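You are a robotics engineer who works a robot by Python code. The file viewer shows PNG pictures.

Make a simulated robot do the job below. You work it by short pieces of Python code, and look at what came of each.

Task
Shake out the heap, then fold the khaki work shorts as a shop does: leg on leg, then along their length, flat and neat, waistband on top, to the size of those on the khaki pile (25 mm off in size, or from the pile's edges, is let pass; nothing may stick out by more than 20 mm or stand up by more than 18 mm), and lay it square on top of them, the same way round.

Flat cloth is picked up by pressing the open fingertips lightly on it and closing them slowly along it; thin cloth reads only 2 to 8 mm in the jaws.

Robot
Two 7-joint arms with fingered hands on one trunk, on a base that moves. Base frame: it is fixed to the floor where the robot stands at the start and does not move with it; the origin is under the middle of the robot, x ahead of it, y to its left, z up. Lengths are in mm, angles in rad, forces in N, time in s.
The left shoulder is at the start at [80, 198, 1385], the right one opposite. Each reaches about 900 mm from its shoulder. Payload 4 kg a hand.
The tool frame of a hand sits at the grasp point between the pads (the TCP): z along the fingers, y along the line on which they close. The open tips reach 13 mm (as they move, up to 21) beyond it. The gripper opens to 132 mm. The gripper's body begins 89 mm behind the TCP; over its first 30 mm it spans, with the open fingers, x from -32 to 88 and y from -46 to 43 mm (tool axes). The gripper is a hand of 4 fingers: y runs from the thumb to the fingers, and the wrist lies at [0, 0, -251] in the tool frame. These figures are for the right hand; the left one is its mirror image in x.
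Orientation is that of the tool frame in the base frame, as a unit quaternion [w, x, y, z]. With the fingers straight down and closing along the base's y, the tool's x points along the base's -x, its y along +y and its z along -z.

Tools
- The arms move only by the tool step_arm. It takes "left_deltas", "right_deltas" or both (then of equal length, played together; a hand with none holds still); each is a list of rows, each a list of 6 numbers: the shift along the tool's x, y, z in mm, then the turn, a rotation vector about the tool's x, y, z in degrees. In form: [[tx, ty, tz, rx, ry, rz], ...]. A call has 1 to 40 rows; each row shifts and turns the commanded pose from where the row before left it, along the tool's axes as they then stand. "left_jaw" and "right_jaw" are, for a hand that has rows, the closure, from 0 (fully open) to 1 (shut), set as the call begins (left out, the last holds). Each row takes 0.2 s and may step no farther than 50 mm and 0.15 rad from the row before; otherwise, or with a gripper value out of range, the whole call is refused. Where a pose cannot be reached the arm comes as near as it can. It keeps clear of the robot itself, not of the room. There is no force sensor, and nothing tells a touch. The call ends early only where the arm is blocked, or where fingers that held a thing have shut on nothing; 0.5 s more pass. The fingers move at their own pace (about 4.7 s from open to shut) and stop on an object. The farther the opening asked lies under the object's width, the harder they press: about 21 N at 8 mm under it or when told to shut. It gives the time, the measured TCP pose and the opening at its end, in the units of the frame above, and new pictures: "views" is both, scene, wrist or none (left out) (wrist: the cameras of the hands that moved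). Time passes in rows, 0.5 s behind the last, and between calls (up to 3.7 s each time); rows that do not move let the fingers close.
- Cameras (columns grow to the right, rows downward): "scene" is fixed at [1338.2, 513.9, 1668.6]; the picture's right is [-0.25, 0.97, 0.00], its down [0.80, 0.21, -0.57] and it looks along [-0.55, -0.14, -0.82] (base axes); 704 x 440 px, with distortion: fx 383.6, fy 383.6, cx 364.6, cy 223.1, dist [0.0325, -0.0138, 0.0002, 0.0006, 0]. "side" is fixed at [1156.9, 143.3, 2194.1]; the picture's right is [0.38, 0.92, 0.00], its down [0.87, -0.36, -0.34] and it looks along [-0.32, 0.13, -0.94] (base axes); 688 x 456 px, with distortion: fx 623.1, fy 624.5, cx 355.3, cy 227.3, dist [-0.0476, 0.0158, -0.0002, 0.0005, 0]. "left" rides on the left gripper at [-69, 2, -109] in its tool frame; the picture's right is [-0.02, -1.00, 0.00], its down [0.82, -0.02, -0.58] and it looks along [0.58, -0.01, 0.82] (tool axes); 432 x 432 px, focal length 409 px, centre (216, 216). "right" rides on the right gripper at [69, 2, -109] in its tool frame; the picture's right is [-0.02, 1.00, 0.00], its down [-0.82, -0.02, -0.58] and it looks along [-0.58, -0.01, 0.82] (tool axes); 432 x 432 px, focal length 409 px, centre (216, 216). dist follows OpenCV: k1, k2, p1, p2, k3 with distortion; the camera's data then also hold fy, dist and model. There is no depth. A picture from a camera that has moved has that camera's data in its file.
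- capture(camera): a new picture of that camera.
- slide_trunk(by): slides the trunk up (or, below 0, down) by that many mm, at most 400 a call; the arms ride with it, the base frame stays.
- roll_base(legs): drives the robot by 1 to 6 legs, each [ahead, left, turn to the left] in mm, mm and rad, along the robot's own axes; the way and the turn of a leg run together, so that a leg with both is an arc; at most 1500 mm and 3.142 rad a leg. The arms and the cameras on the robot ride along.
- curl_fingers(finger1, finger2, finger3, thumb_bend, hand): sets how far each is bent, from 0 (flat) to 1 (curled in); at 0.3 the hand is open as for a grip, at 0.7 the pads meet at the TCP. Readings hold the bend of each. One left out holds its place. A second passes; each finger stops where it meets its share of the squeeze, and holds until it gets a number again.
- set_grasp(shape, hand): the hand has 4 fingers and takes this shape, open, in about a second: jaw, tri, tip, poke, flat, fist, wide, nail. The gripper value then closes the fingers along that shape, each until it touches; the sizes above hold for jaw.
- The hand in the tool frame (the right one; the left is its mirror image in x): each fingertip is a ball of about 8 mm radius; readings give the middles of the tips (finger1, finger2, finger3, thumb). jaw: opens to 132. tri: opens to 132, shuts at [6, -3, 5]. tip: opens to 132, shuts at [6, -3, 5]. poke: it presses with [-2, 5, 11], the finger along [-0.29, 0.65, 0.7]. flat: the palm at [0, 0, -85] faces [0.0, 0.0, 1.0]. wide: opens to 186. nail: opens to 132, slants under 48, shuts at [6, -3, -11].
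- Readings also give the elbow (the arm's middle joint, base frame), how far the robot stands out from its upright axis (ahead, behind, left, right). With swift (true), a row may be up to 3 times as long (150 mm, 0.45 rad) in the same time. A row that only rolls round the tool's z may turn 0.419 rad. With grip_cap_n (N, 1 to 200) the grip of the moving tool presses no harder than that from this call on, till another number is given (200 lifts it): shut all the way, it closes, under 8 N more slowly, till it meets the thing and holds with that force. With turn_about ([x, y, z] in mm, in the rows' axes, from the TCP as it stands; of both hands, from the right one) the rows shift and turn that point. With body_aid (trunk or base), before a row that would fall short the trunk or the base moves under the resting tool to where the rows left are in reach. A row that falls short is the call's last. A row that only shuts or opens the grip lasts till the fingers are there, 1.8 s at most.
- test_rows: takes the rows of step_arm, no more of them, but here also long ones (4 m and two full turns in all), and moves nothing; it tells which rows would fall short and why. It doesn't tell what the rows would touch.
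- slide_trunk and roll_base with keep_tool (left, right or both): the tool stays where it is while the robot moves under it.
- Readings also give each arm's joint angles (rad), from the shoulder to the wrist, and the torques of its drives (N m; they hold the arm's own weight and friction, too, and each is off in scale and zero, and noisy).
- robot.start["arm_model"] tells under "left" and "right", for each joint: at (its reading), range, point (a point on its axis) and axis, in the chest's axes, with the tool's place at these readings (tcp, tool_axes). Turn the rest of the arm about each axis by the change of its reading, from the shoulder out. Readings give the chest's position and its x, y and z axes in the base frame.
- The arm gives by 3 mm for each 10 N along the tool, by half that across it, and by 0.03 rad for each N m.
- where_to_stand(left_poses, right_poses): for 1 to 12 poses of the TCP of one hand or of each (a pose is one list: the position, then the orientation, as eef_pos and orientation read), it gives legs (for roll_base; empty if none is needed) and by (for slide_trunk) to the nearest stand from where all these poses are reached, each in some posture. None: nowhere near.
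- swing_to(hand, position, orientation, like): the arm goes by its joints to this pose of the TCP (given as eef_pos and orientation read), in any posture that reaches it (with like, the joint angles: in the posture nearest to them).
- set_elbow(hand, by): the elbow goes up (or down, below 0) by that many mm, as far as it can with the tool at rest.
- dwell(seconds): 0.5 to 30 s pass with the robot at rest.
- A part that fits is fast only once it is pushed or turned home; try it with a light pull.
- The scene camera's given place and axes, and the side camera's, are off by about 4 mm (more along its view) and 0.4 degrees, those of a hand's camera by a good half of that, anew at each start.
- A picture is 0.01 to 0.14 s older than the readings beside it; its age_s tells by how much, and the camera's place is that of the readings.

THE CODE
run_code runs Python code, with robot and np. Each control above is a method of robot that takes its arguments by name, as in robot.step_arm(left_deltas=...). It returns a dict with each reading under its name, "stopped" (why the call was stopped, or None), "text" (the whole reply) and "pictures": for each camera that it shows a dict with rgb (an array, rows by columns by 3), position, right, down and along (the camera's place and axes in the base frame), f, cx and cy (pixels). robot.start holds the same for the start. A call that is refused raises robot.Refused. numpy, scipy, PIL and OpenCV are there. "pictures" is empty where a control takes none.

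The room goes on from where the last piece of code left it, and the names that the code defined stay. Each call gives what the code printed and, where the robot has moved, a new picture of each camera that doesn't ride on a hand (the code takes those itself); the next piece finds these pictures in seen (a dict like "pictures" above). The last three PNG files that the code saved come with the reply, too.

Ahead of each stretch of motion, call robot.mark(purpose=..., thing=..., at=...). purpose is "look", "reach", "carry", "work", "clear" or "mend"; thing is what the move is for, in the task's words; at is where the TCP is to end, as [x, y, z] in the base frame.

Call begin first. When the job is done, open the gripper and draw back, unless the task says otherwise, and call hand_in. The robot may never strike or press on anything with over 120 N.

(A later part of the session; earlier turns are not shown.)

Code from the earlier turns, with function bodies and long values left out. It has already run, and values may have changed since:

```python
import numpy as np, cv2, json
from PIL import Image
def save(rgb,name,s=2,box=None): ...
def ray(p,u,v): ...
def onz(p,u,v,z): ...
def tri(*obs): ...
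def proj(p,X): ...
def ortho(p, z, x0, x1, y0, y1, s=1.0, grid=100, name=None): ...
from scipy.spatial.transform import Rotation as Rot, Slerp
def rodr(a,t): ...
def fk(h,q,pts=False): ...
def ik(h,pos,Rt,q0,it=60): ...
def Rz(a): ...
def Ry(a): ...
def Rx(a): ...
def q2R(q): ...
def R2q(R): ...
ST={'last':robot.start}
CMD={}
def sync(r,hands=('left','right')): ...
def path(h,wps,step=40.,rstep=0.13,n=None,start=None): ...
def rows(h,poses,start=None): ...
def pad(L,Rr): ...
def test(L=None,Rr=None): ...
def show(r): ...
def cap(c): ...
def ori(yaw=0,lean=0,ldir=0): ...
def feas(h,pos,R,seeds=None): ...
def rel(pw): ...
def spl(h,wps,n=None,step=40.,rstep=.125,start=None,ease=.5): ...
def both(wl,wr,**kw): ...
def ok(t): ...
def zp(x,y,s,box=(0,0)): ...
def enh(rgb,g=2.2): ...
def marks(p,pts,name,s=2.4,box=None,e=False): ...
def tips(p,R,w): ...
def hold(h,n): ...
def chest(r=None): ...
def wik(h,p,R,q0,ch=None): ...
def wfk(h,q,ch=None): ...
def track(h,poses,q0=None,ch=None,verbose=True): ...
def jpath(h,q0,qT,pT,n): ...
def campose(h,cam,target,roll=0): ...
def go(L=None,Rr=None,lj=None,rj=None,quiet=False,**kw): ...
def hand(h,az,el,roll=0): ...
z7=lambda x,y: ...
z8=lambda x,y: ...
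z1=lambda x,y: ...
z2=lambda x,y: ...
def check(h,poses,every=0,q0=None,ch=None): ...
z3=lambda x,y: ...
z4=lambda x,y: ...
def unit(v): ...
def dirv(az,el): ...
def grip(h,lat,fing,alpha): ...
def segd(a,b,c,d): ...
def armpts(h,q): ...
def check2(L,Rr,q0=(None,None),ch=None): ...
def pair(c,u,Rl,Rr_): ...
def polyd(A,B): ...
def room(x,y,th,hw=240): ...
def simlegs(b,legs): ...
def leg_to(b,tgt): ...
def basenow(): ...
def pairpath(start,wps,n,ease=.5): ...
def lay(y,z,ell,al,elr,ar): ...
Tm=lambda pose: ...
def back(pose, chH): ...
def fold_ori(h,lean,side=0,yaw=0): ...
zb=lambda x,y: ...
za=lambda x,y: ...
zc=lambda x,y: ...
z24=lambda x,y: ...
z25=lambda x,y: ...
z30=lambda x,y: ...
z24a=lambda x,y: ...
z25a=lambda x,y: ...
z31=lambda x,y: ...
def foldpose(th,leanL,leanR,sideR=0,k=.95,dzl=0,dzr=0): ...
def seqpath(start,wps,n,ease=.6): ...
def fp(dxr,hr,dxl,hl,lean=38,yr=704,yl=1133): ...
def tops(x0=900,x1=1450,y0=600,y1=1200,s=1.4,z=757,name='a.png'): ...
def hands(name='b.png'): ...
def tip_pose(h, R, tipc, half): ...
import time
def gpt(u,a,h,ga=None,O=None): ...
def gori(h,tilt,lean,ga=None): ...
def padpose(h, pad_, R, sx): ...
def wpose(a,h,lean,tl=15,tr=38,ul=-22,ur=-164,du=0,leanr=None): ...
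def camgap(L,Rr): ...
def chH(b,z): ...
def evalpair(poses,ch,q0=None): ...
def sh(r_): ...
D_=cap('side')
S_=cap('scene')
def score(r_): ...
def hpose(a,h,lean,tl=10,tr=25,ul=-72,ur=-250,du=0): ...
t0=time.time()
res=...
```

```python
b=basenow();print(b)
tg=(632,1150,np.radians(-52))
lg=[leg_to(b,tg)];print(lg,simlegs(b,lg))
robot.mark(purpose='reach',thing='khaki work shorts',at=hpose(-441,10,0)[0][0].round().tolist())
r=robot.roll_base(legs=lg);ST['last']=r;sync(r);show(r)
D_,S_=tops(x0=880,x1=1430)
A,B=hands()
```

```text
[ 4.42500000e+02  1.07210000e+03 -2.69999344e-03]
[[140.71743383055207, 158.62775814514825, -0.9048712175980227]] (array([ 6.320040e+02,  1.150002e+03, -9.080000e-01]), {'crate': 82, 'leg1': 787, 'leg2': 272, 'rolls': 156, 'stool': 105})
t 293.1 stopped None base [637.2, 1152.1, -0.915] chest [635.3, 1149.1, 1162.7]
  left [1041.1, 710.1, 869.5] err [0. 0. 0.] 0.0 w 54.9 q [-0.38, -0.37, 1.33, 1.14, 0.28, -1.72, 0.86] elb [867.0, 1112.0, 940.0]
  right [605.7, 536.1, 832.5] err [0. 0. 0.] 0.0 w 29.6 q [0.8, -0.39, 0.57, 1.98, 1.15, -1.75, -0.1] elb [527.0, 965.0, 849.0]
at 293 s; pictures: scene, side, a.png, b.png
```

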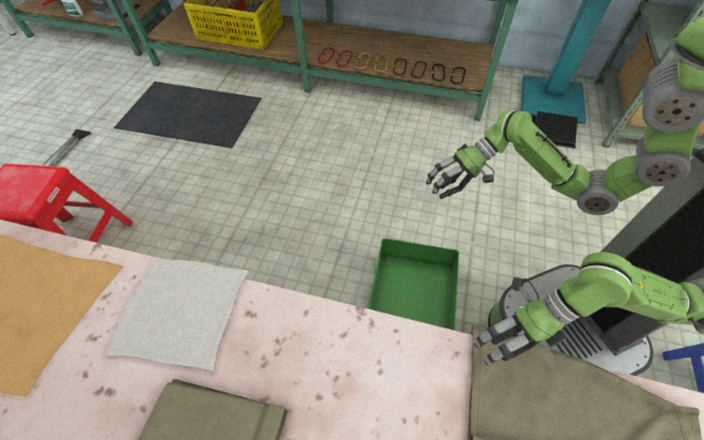

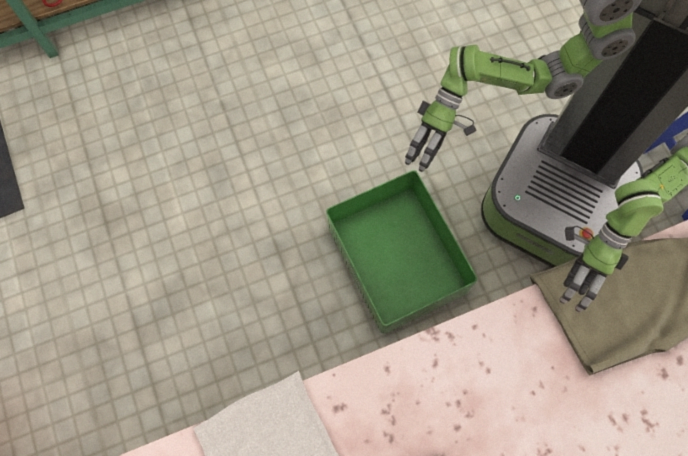

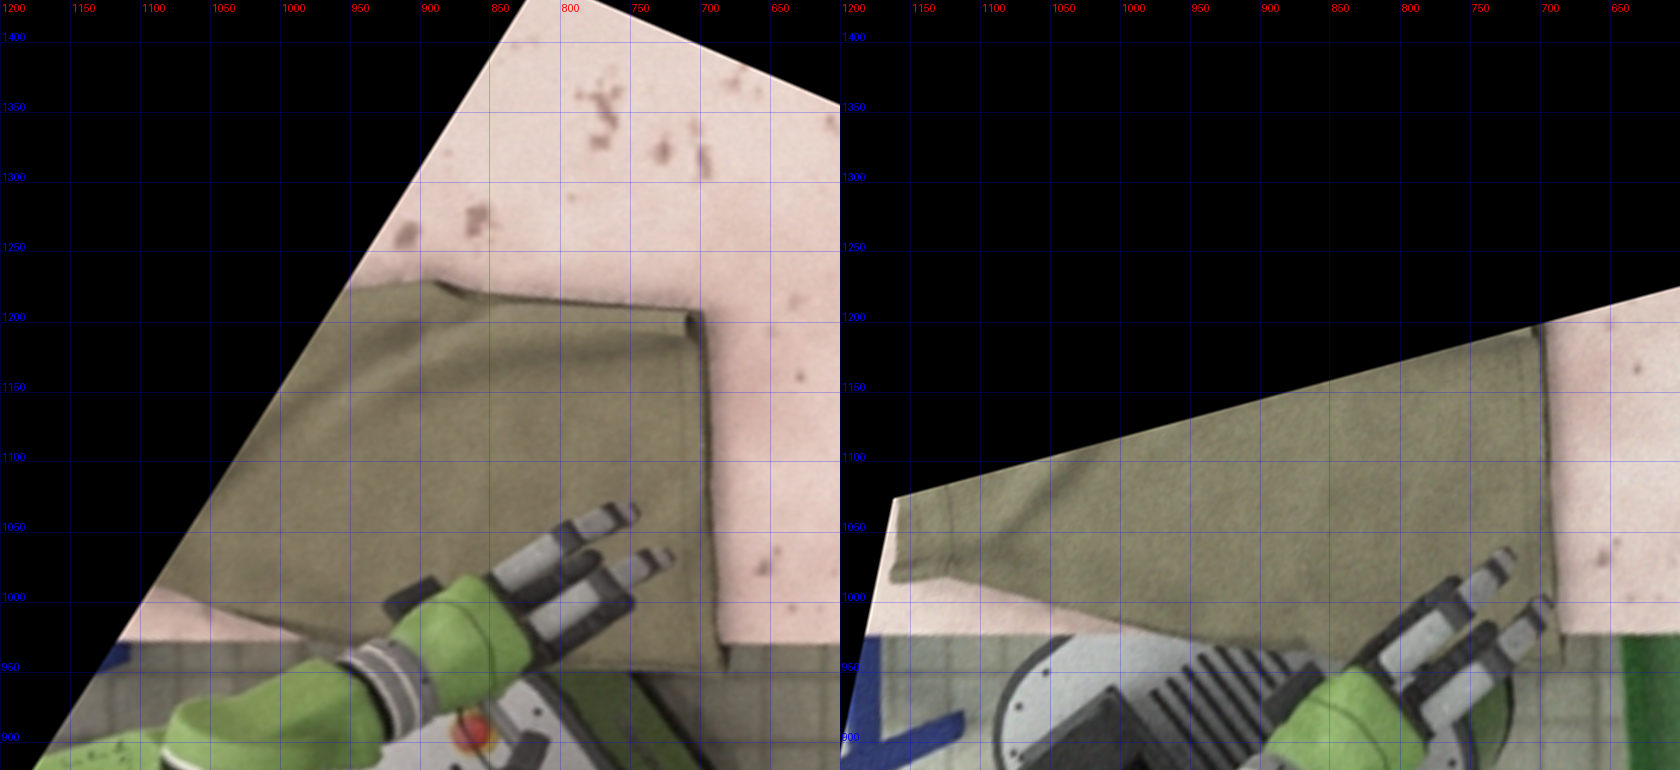

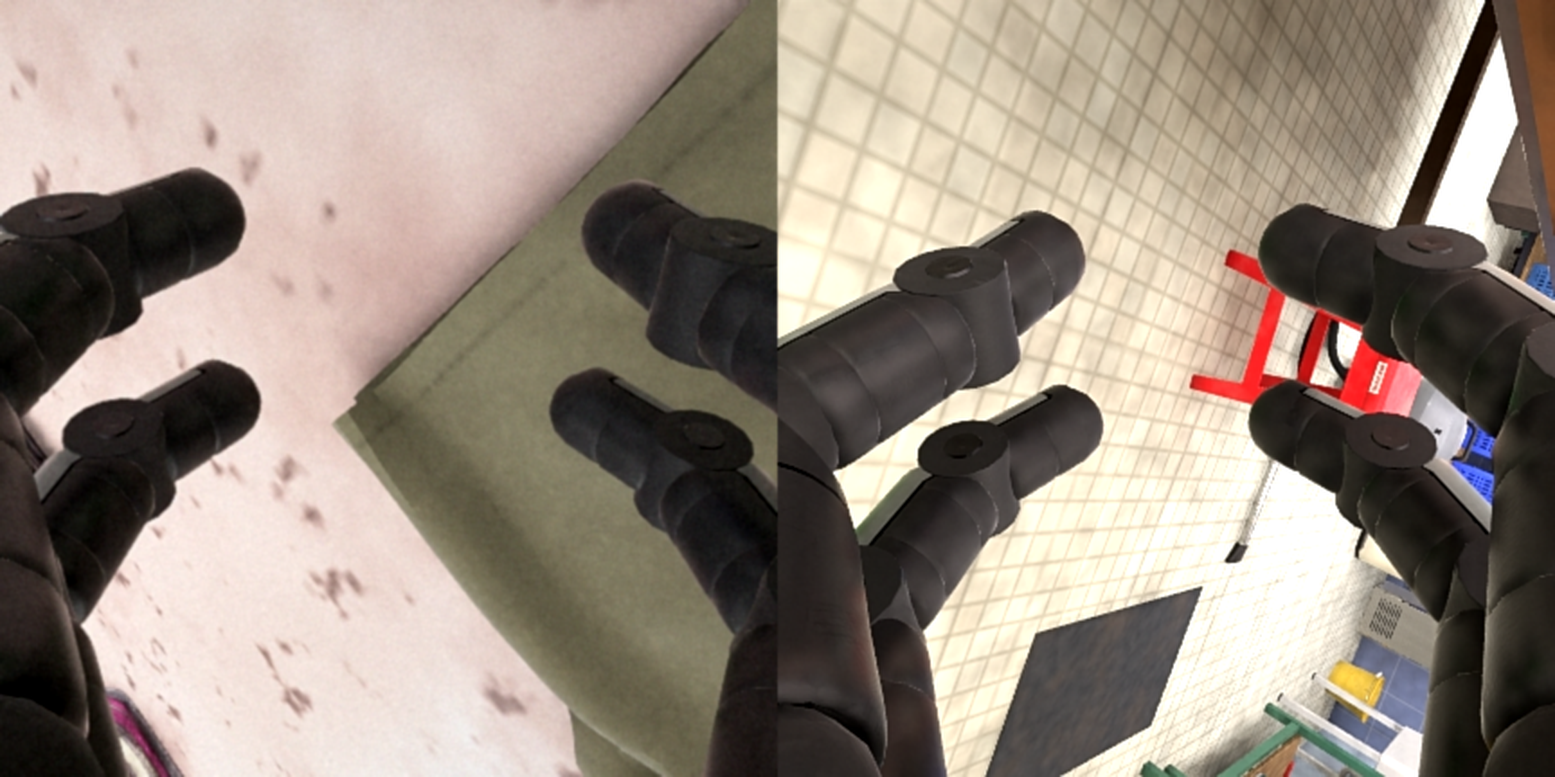

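```python
save(enh(D_['rgb'],1.5),'a.png',16,(570,340,640,390))
save(enh(A['rgb'],1.8),'b.png',4,(160,190,400,432))
for z in (754,758,765,772):
    print(z,[onz(A,*zp(x,y,1.8),z).round(0).tolist() for x,y in [(333,423),(357,393),(520,240),(745,5),(575,710),(480,620)]])
```

```text
754 [[1239.0, 698.0, 754.0], [1209.0, 695.0, 754.0], [1089.0, 694.0, 754.0], [1000.0, 689.0, 754.0], [1218.0, 866.0, 754.0], [1236.0, 813.0, 754.0]]
758 [[1233.0, 698.0, 758.0], [1204.0, 695.0, 758.0], [1086.0, 694.0, 758.0], [999.0, 690.0, 758.0], [1212.0, 863.0, 758.0], [1230.0, 812.0, 758.0]]
765 [[1222.0, 699.0, 765.0], [1194.0, 696.0, 765.0], [1081.0, 695.0, 765.0], [997.0, 691.0, 765.0], [1202.0, 858.0, 765.0], [1220.0, 808.0, 765.0]]
772 [[1212.0, 700.0, 772.0], [1185.0, 697.0, 772.0], [1076.0, 696.0, 772.0], [995.0, 692.0, 772.0], [1193.0, 853.0, 772.0], [1210.0, 805.0, 772.0]]
at 293 s; pictures: a.png, b.png
```

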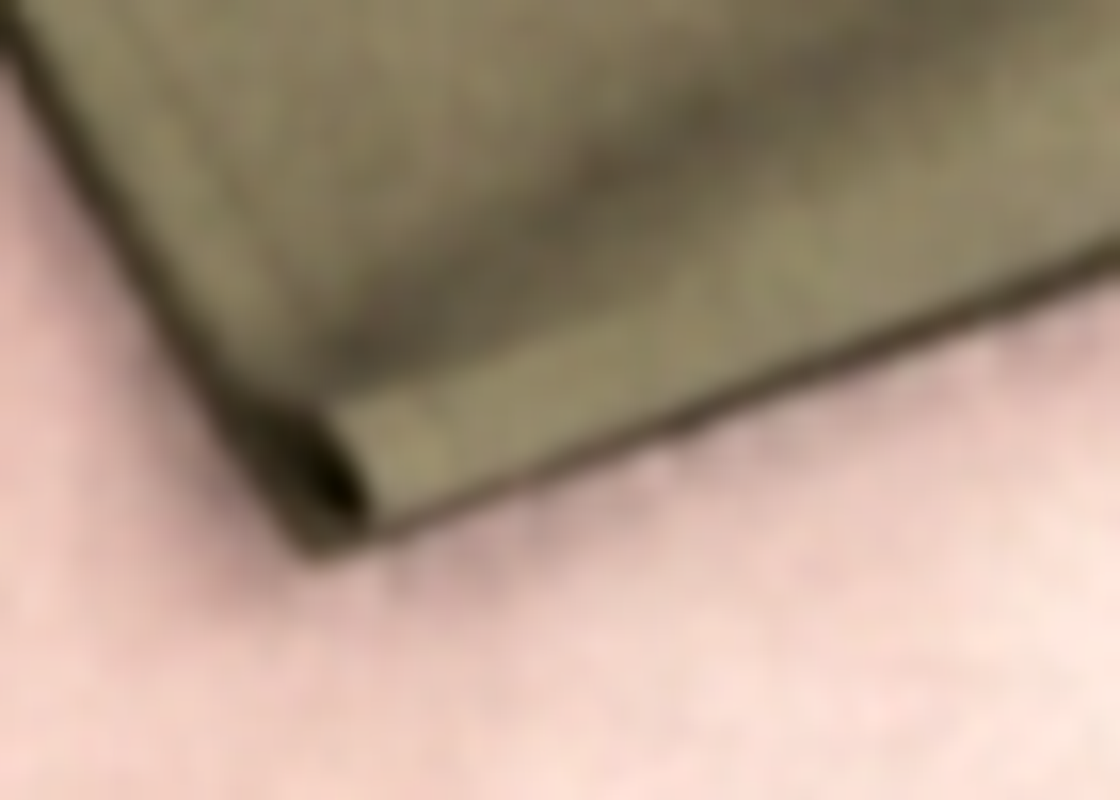

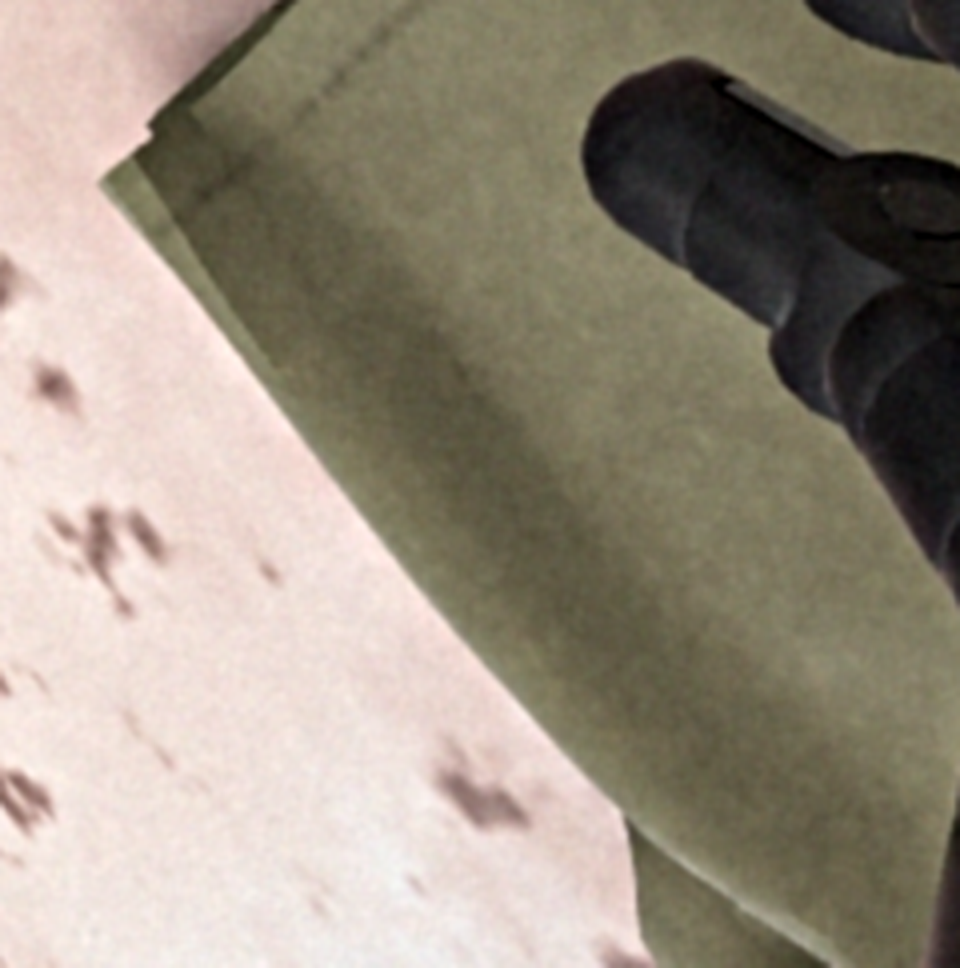

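```python
def hpose(a,h,lean,tl=4,tr=28,ul=-99,ur=-250,du=0,da=6,hr=None):
    Rl=gori('left',tl,lean);Rr_=gori('right',tr,lean)
    return padpose('left',gpt(ul+du,a,h),Rl,-18),padpose('right',gpt(ur+du,a+da,h if hr is None else hr),Rr_,-18)
G0=hpose(-440,9.5,0,hr=10)
print([p.round(1) for p,R in G0],camgap([G0[0]],[G0[1]]))
st=(CMD['left'],CMD['right'])
hov=hpose(-440,55,0)
mid=((np.array([1135,720,850.]),Slerp([0,1],Rot.from_matrix([st[0][1],hov[0][1]]))(.75).as_matrix()),(np.array([900,672,850.]),Slerp([0,1],Rot.from_matrix([st[1][1],hov[1][1]]))(.7).as_matrix()))
L,Rr=seqpath(st,[mid,hov,hpose(-440,24,0)],17)
L2,R2=seqpath((L[-1],Rr[-1]),[G0],3)
LA,RA=L+L2,Rr+R2
QL,QR=check2(LA,RA);print(camgap(LA,RA).round())
t=test(LA,RA)
S=150
rest=[hpose(-445,60,0),hpose(-455,190,0,du=35),hpose(-290-S,150,0,du=35),hpose(-220-S,135,20,du=35),hpose(-120-S,26,40,du=35)]
Lb,Rb=seqpath(G0,rest,24)
check2(Lb,Rb,q0=(QL[-1],QR[-1]));
```

```text
[array([1157.5,  725.4,  766.2]), array([1002.4,  720.6,  773.4])] [36.11371083]
left n 20 maxerr 0.5 elbow x min 177 j3 x min 26 wrist dist 398..586 j5 0.33..0.73 j6 -2.19..-1.76 j7 0.19..0.82 end [-0.09  0.56  0.76  0.38  0.63 -2.05  0.19]
right n 20 maxerr 0.4 elbow x min 79 j3 x min 11 wrist dist 297..471 j5 0.91..1.10 j6 -2.23..-1.78 j7 0.01..1.69 end [-0.31  0.    0.8   1.18  0.94 -1.95  1.59]
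arm gap [350, 361, 375, 341, 290, 239, 185, 155, 154, 154] hand dist 155..456
[295. 281. 266. 250. 232. 212. 191. 169. 146. 125. 104.  82.  59.  43.
  36.  36.  36.  36.  36.  36.]
every row is in reach
left fingertips at the last pose, as now bent (base frame): [[1143.0, 689.0, 759.0], [1179.0, 690.0, 762.0], [1174.0, 762.0, 761.0], [1138.0, 759.0, 759.0]]
right fingertips at the last pose, as now bent (base frame): [[1023.0, 699.0, 776.0], [991.0, 697.0, 760.0], [988.0, 742.0, 760.0], [1019.0, 745.0, 776.0]]
left n 24 maxerr 0.5 elbow x min 115 j3 x min -3 wrist dist 390..597 j5 0.65..1.09 j6 -2.36..-1.73 j7 -0.46..0.34 end [ 0.49 -0.59  1.28  1.18  1.09 -1.73 -0.46]
right n 24 maxerr 0.4 elbow x min 116 j3 x min 62 wrist dist 392..476 j5 -0.12..1.19 j6 -2.37..-1.77 j7 1.62..1.94 end [-1.1  -0.18  0.68  1.47 -0.12 -1.77  1.94]
arm gap [155, 155, 154, 154, 155, 154, 154, 154, 154, 154, 154, 144] hand dist 155..155
at 293 s; pictures: scene, side
```

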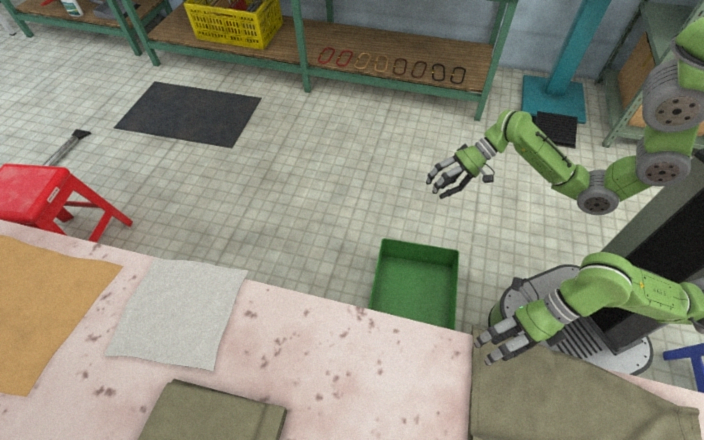

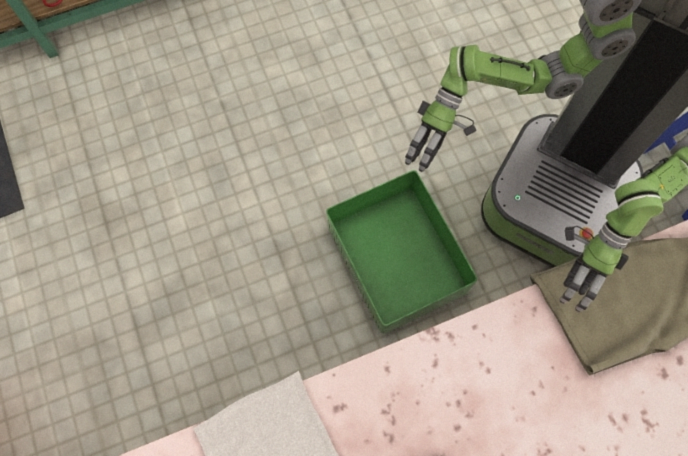

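```python
robot.mark(purpose='reach',thing='khaki work shorts',at=G0[0][0].round().tolist())
r=go(LA,RA,lj=.65,rj=.65)
A,B=hands();D_,S_=tops(x0=880,x1=1430)
for h in('left','right'):
    R=CMD[h][1];print(h,[(np.array(r[h+'_eef_pos'])+R@np.array(t_)).round(1).tolist() for t_ in r[h+'_fingertips']])
```

```text
t 297.5 stopped None base [637.3, 1152.1, -0.915] chest [637.4, 1148.5, 1162.1]
  left [1158.8, 725.1, 767.5] err [ 1.3 -0.3  1.3] 0.1 w 45.4 q [-0.1, 0.55, 0.79, 0.37, 0.63, -2.05, 0.2] elb [978.0, 987.0, 1015.0]
  right [1003.1, 721.3, 774.2] err [0.7 0.7 0.8] 0.4 w 45.8 q [-0.3, -0.04, 0.88, 1.13, 0.92, -1.93, 1.57] elb [644.0, 885.0, 910.0]
left [[1143.4, 692.5, 761.5], [1179.5, 695.0, 763.5], [1174.8, 757.4, 763.4], [1139.3, 753.3, 760.8]]
right [[1022.8, 691.3, 778.9], [991.0, 689.7, 761.4], [987.5, 751.1, 761.4], [1019.4, 754.3, 778.1]]
at 297 s; pictures: scene, side, b.png, a.png
```

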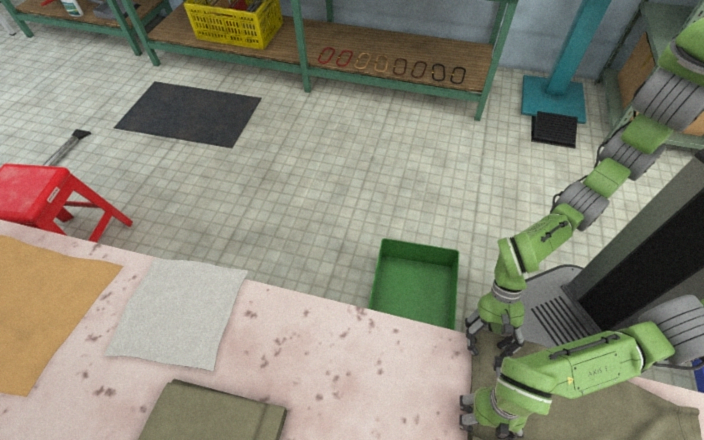

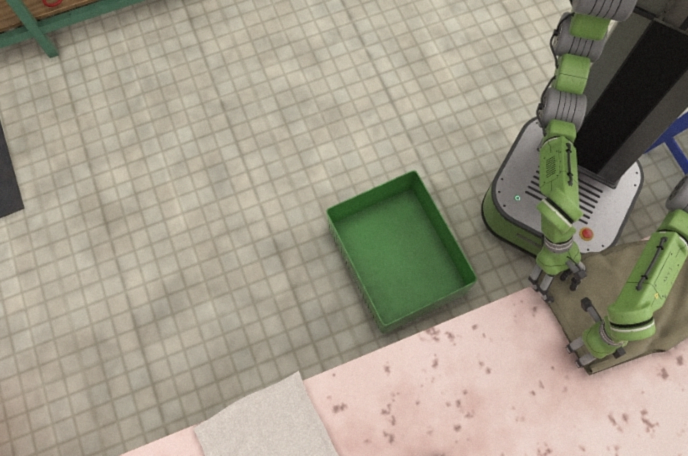

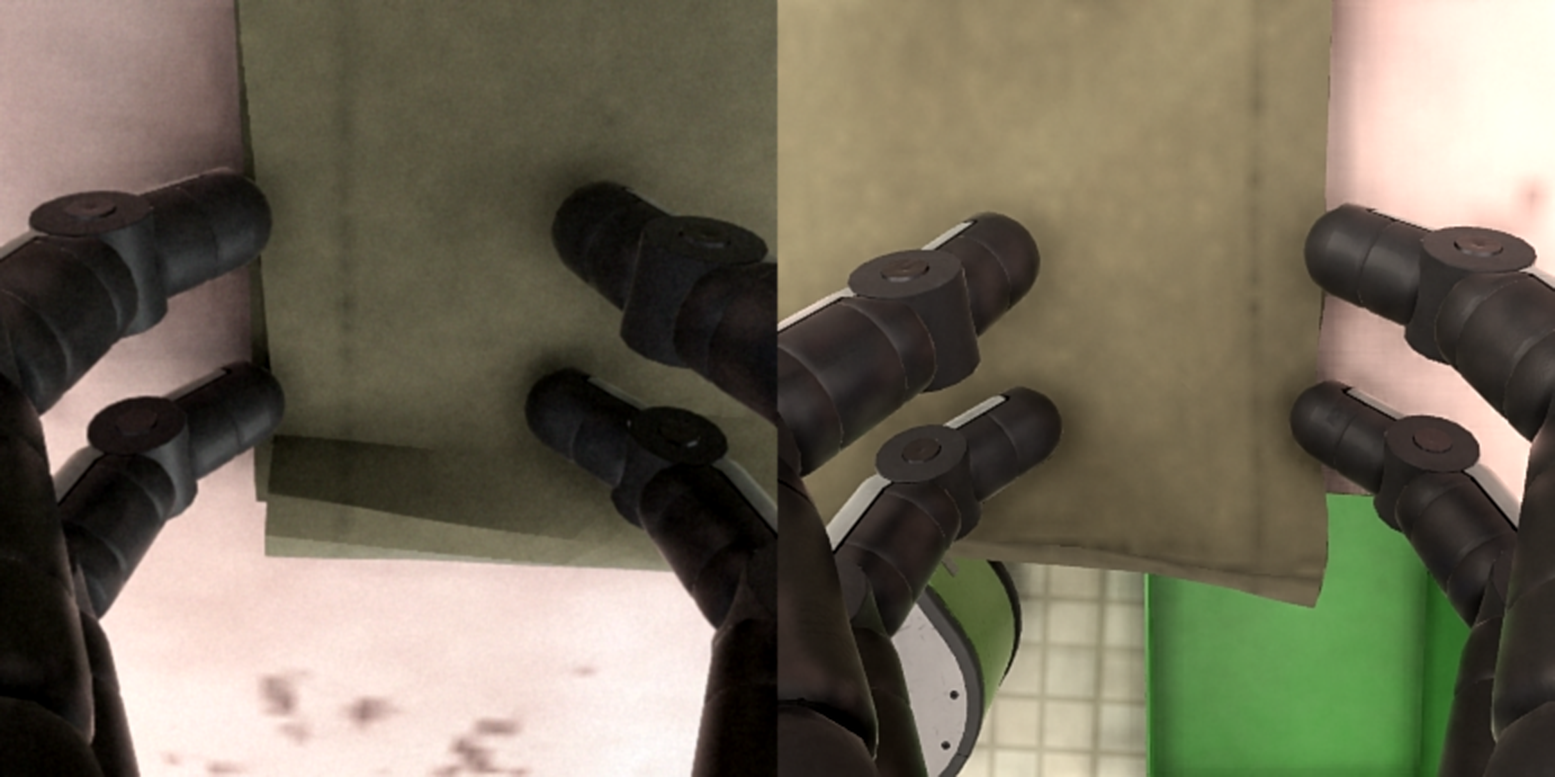

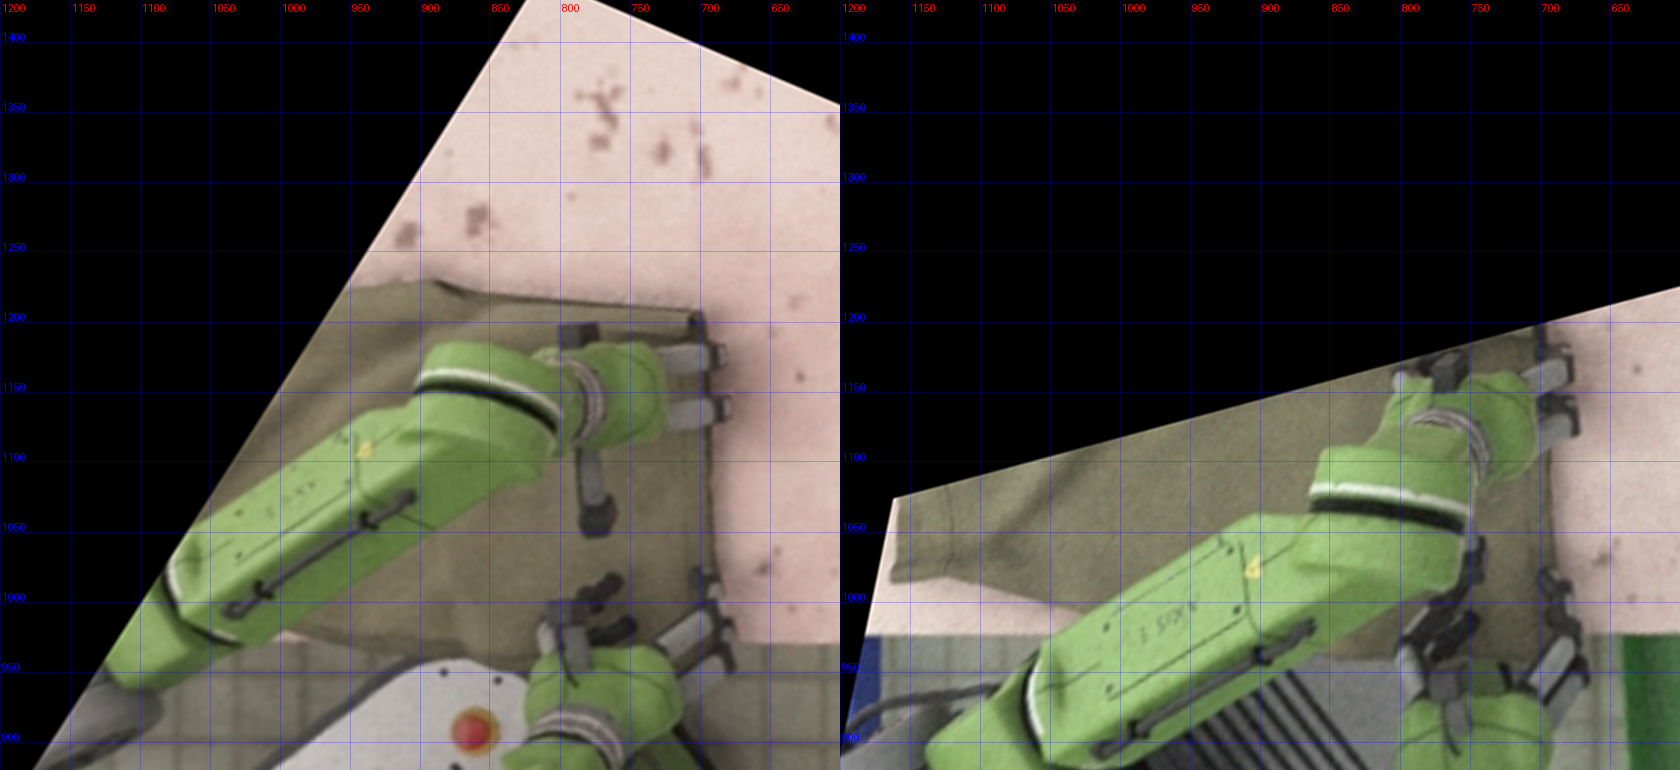

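```python
robot.mark(purpose='work',thing='khaki work shorts',at=hpose(-443,50,0)[0][0].round().tolist())
G1=hpose(-439,8.3,0,hr=8.8)
L=path('left',[(*G1[0],2),(*G1[0],8)]);Rr=path('right',[(*G1[1],2),(*G1[1],8)])
r=go(L,Rr,lj=1,rj=1)
A,B=hands('c.png')
L,Rr=seqpath(G1,[hpose(-443,50,0,du=4)],4)
r=go(L,Rr)
A,B=hands();D_,S_=tops(x0=880,x1=1430)
```

```text
t 301.8 stopped None base [637.3, 1152.1, -0.915] chest [637.2, 1149.0, 1162.0]
  left [1158.8, 725.5, 767.5] err [ 1.4 -0.9  2.5] 0.3 w 11.4 q [-0.1, 0.54, 0.79, 0.37, 0.62, -2.05, 0.2] elb [978.0, 987.0, 1015.0]
  right [1003.8, 722.0, 774.6] err [1.5 0.4 2.4] 0.5 w 0.0 q [-0.31, -0.03, 0.85, 1.16, 0.93, -1.94, 1.58] elb [644.0, 885.0, 907.0]
t 303.8 stopped None base [637.3, 1152.1, -0.915] chest [638.2, 1147.9, 1161.9]
  left [1162.8, 722.0, 805.4] err [ 1.1 -0.7 -1.3] 0.1 w 11.2 q [-0.09, 0.58, 0.86, 0.32, 0.68, -2.14, 0.24] elb [981.0, 983.0, 1036.0]
  right [1006.7, 718.3, 812.2] err [ 0.1  0.5 -1.2] 0.5 w 0.0 q [-0.3, -0.01, 0.94, 1.13, 0.99, -2.05, 1.66] elb [654.0, 878.0, 923.0]
at 304 s; pictures: scene, side, c.png, b.png, a.png
```

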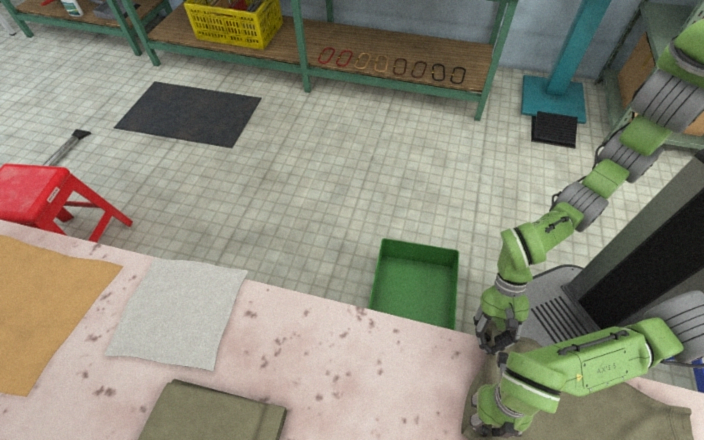

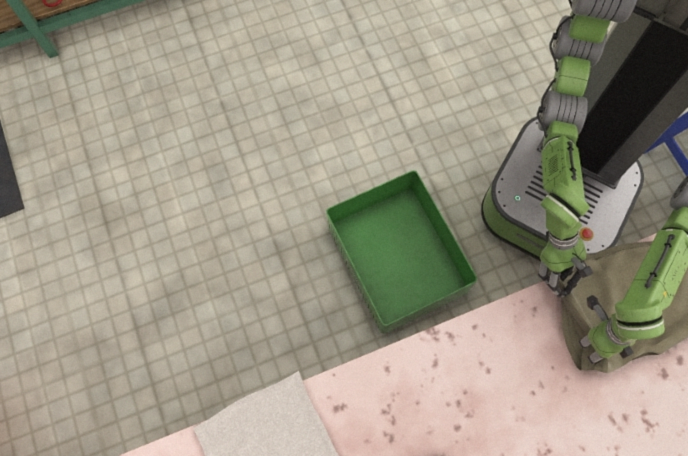

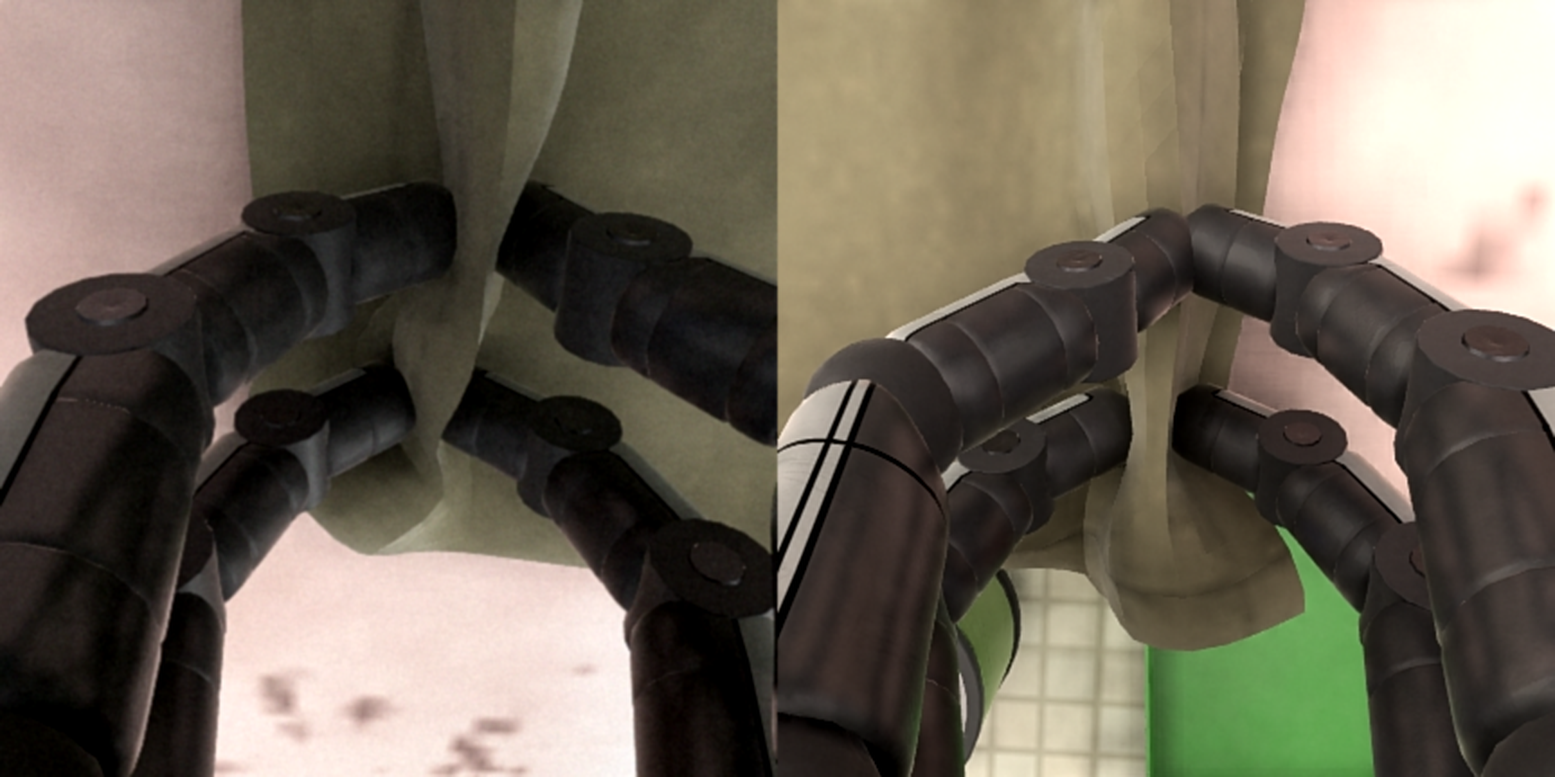

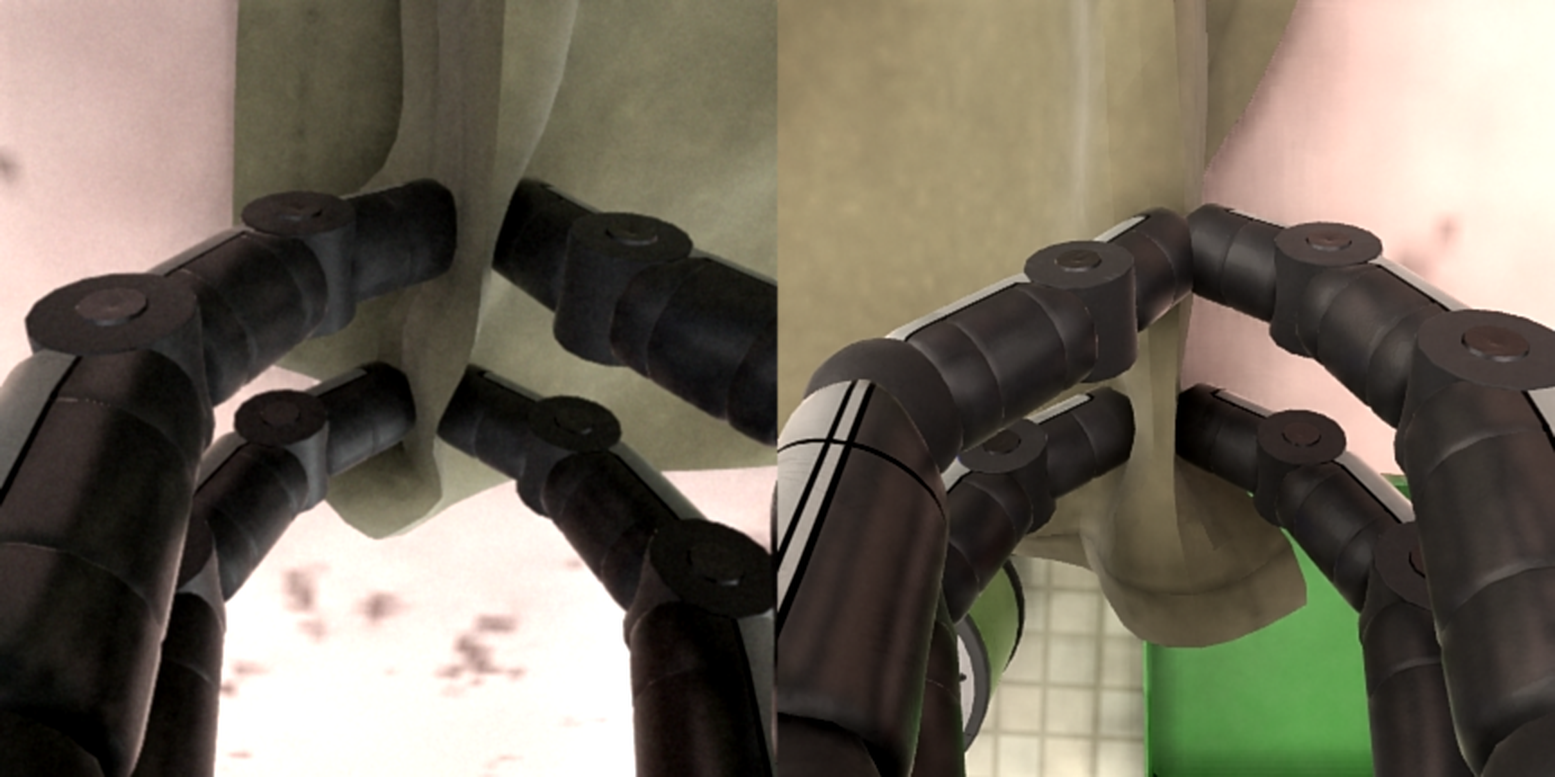

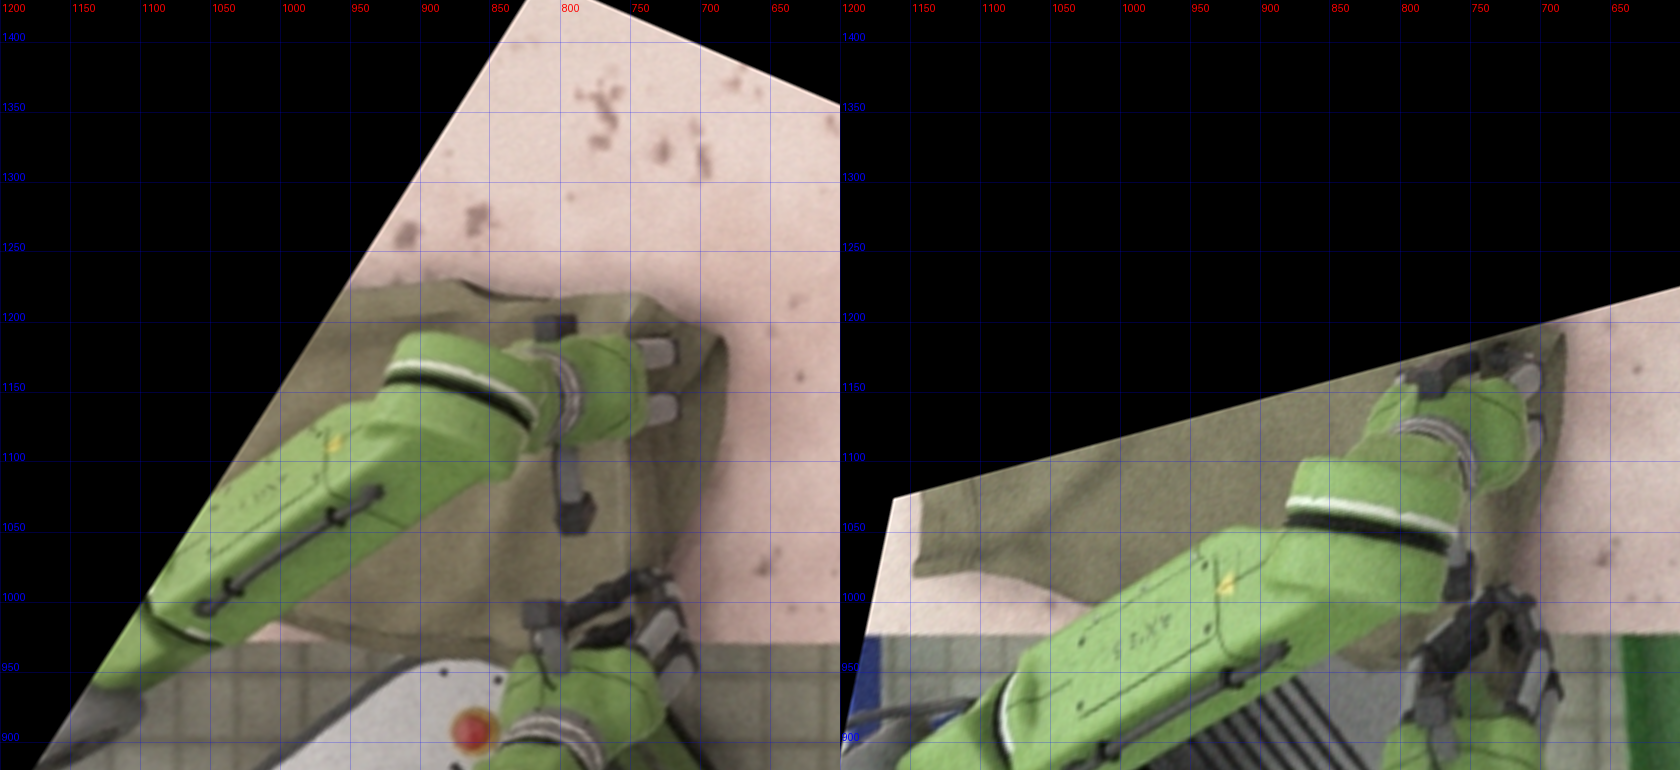

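```python
save(enh(D_['rgb'],1.6),'a.png',12,(545,285,655,385))
save(np.clip(enh(A['rgb'],1.8).astype(float)*1.5,0,255).astype(np.uint8),'b.png',3,(60,0,432,330))
save(enh(S_['rgb'],1.6),'c.png',10,(440,320,560,440))
for z in (753,765,780):
    print(z,[onz(A,*zp(x,y,1.8),z).round(0).tolist() for x,y in [(272,368),(235,200),(235,5),(670,470),(770,468)]],[onz(B,*zp(x-777.6,y,1.8),z).round(0).tolist() for x,y in [(1298,5),(1205,180)]])
print(r['left_fingertips'],r['right_fingertips'])
```

```text
753 [[1211.0, 694.0, 753.0], [1163.0, 686.0, 753.0], [1123.0, 687.0, 753.0], [1238.0, 813.0, 753.0], [1234.0, 843.0, 753.0]] [[1088.0, 690.0, 753.0], [1046.0, 710.0, 753.0]]
765 [[1201.0, 695.0, 765.0], [1157.0, 688.0, 765.0], [1120.0, 689.0, 765.0], [1226.0, 805.0, 765.0], [1223.0, 833.0, 765.0]] [[1083.0, 692.0, 765.0], [1044.0, 711.0, 765.0]]
780 [[1189.0, 697.0, 780.0], [1150.0, 691.0, 780.0], [1116.0, 692.0, 780.0], [1212.0, 796.0, 780.0], [1209.0, 820.0, 780.0]] [[1078.0, 694.0, 780.0], [1041.0, 711.0, 780.0]]
[[-17.9, -1.1, 3.6], [17.3, 4.6, 6.0], [18.0, -12.1, 5.6], [-18.4, -16.4, 4.5]] [[18.5, 7.2, 5.8], [-17.7, 5.9, 5.1], [-17.7, -13.8, 4.1], [18.4, -2.5, 5.3]]
at 304 s; pictures: a.png, b.png, c.png
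```

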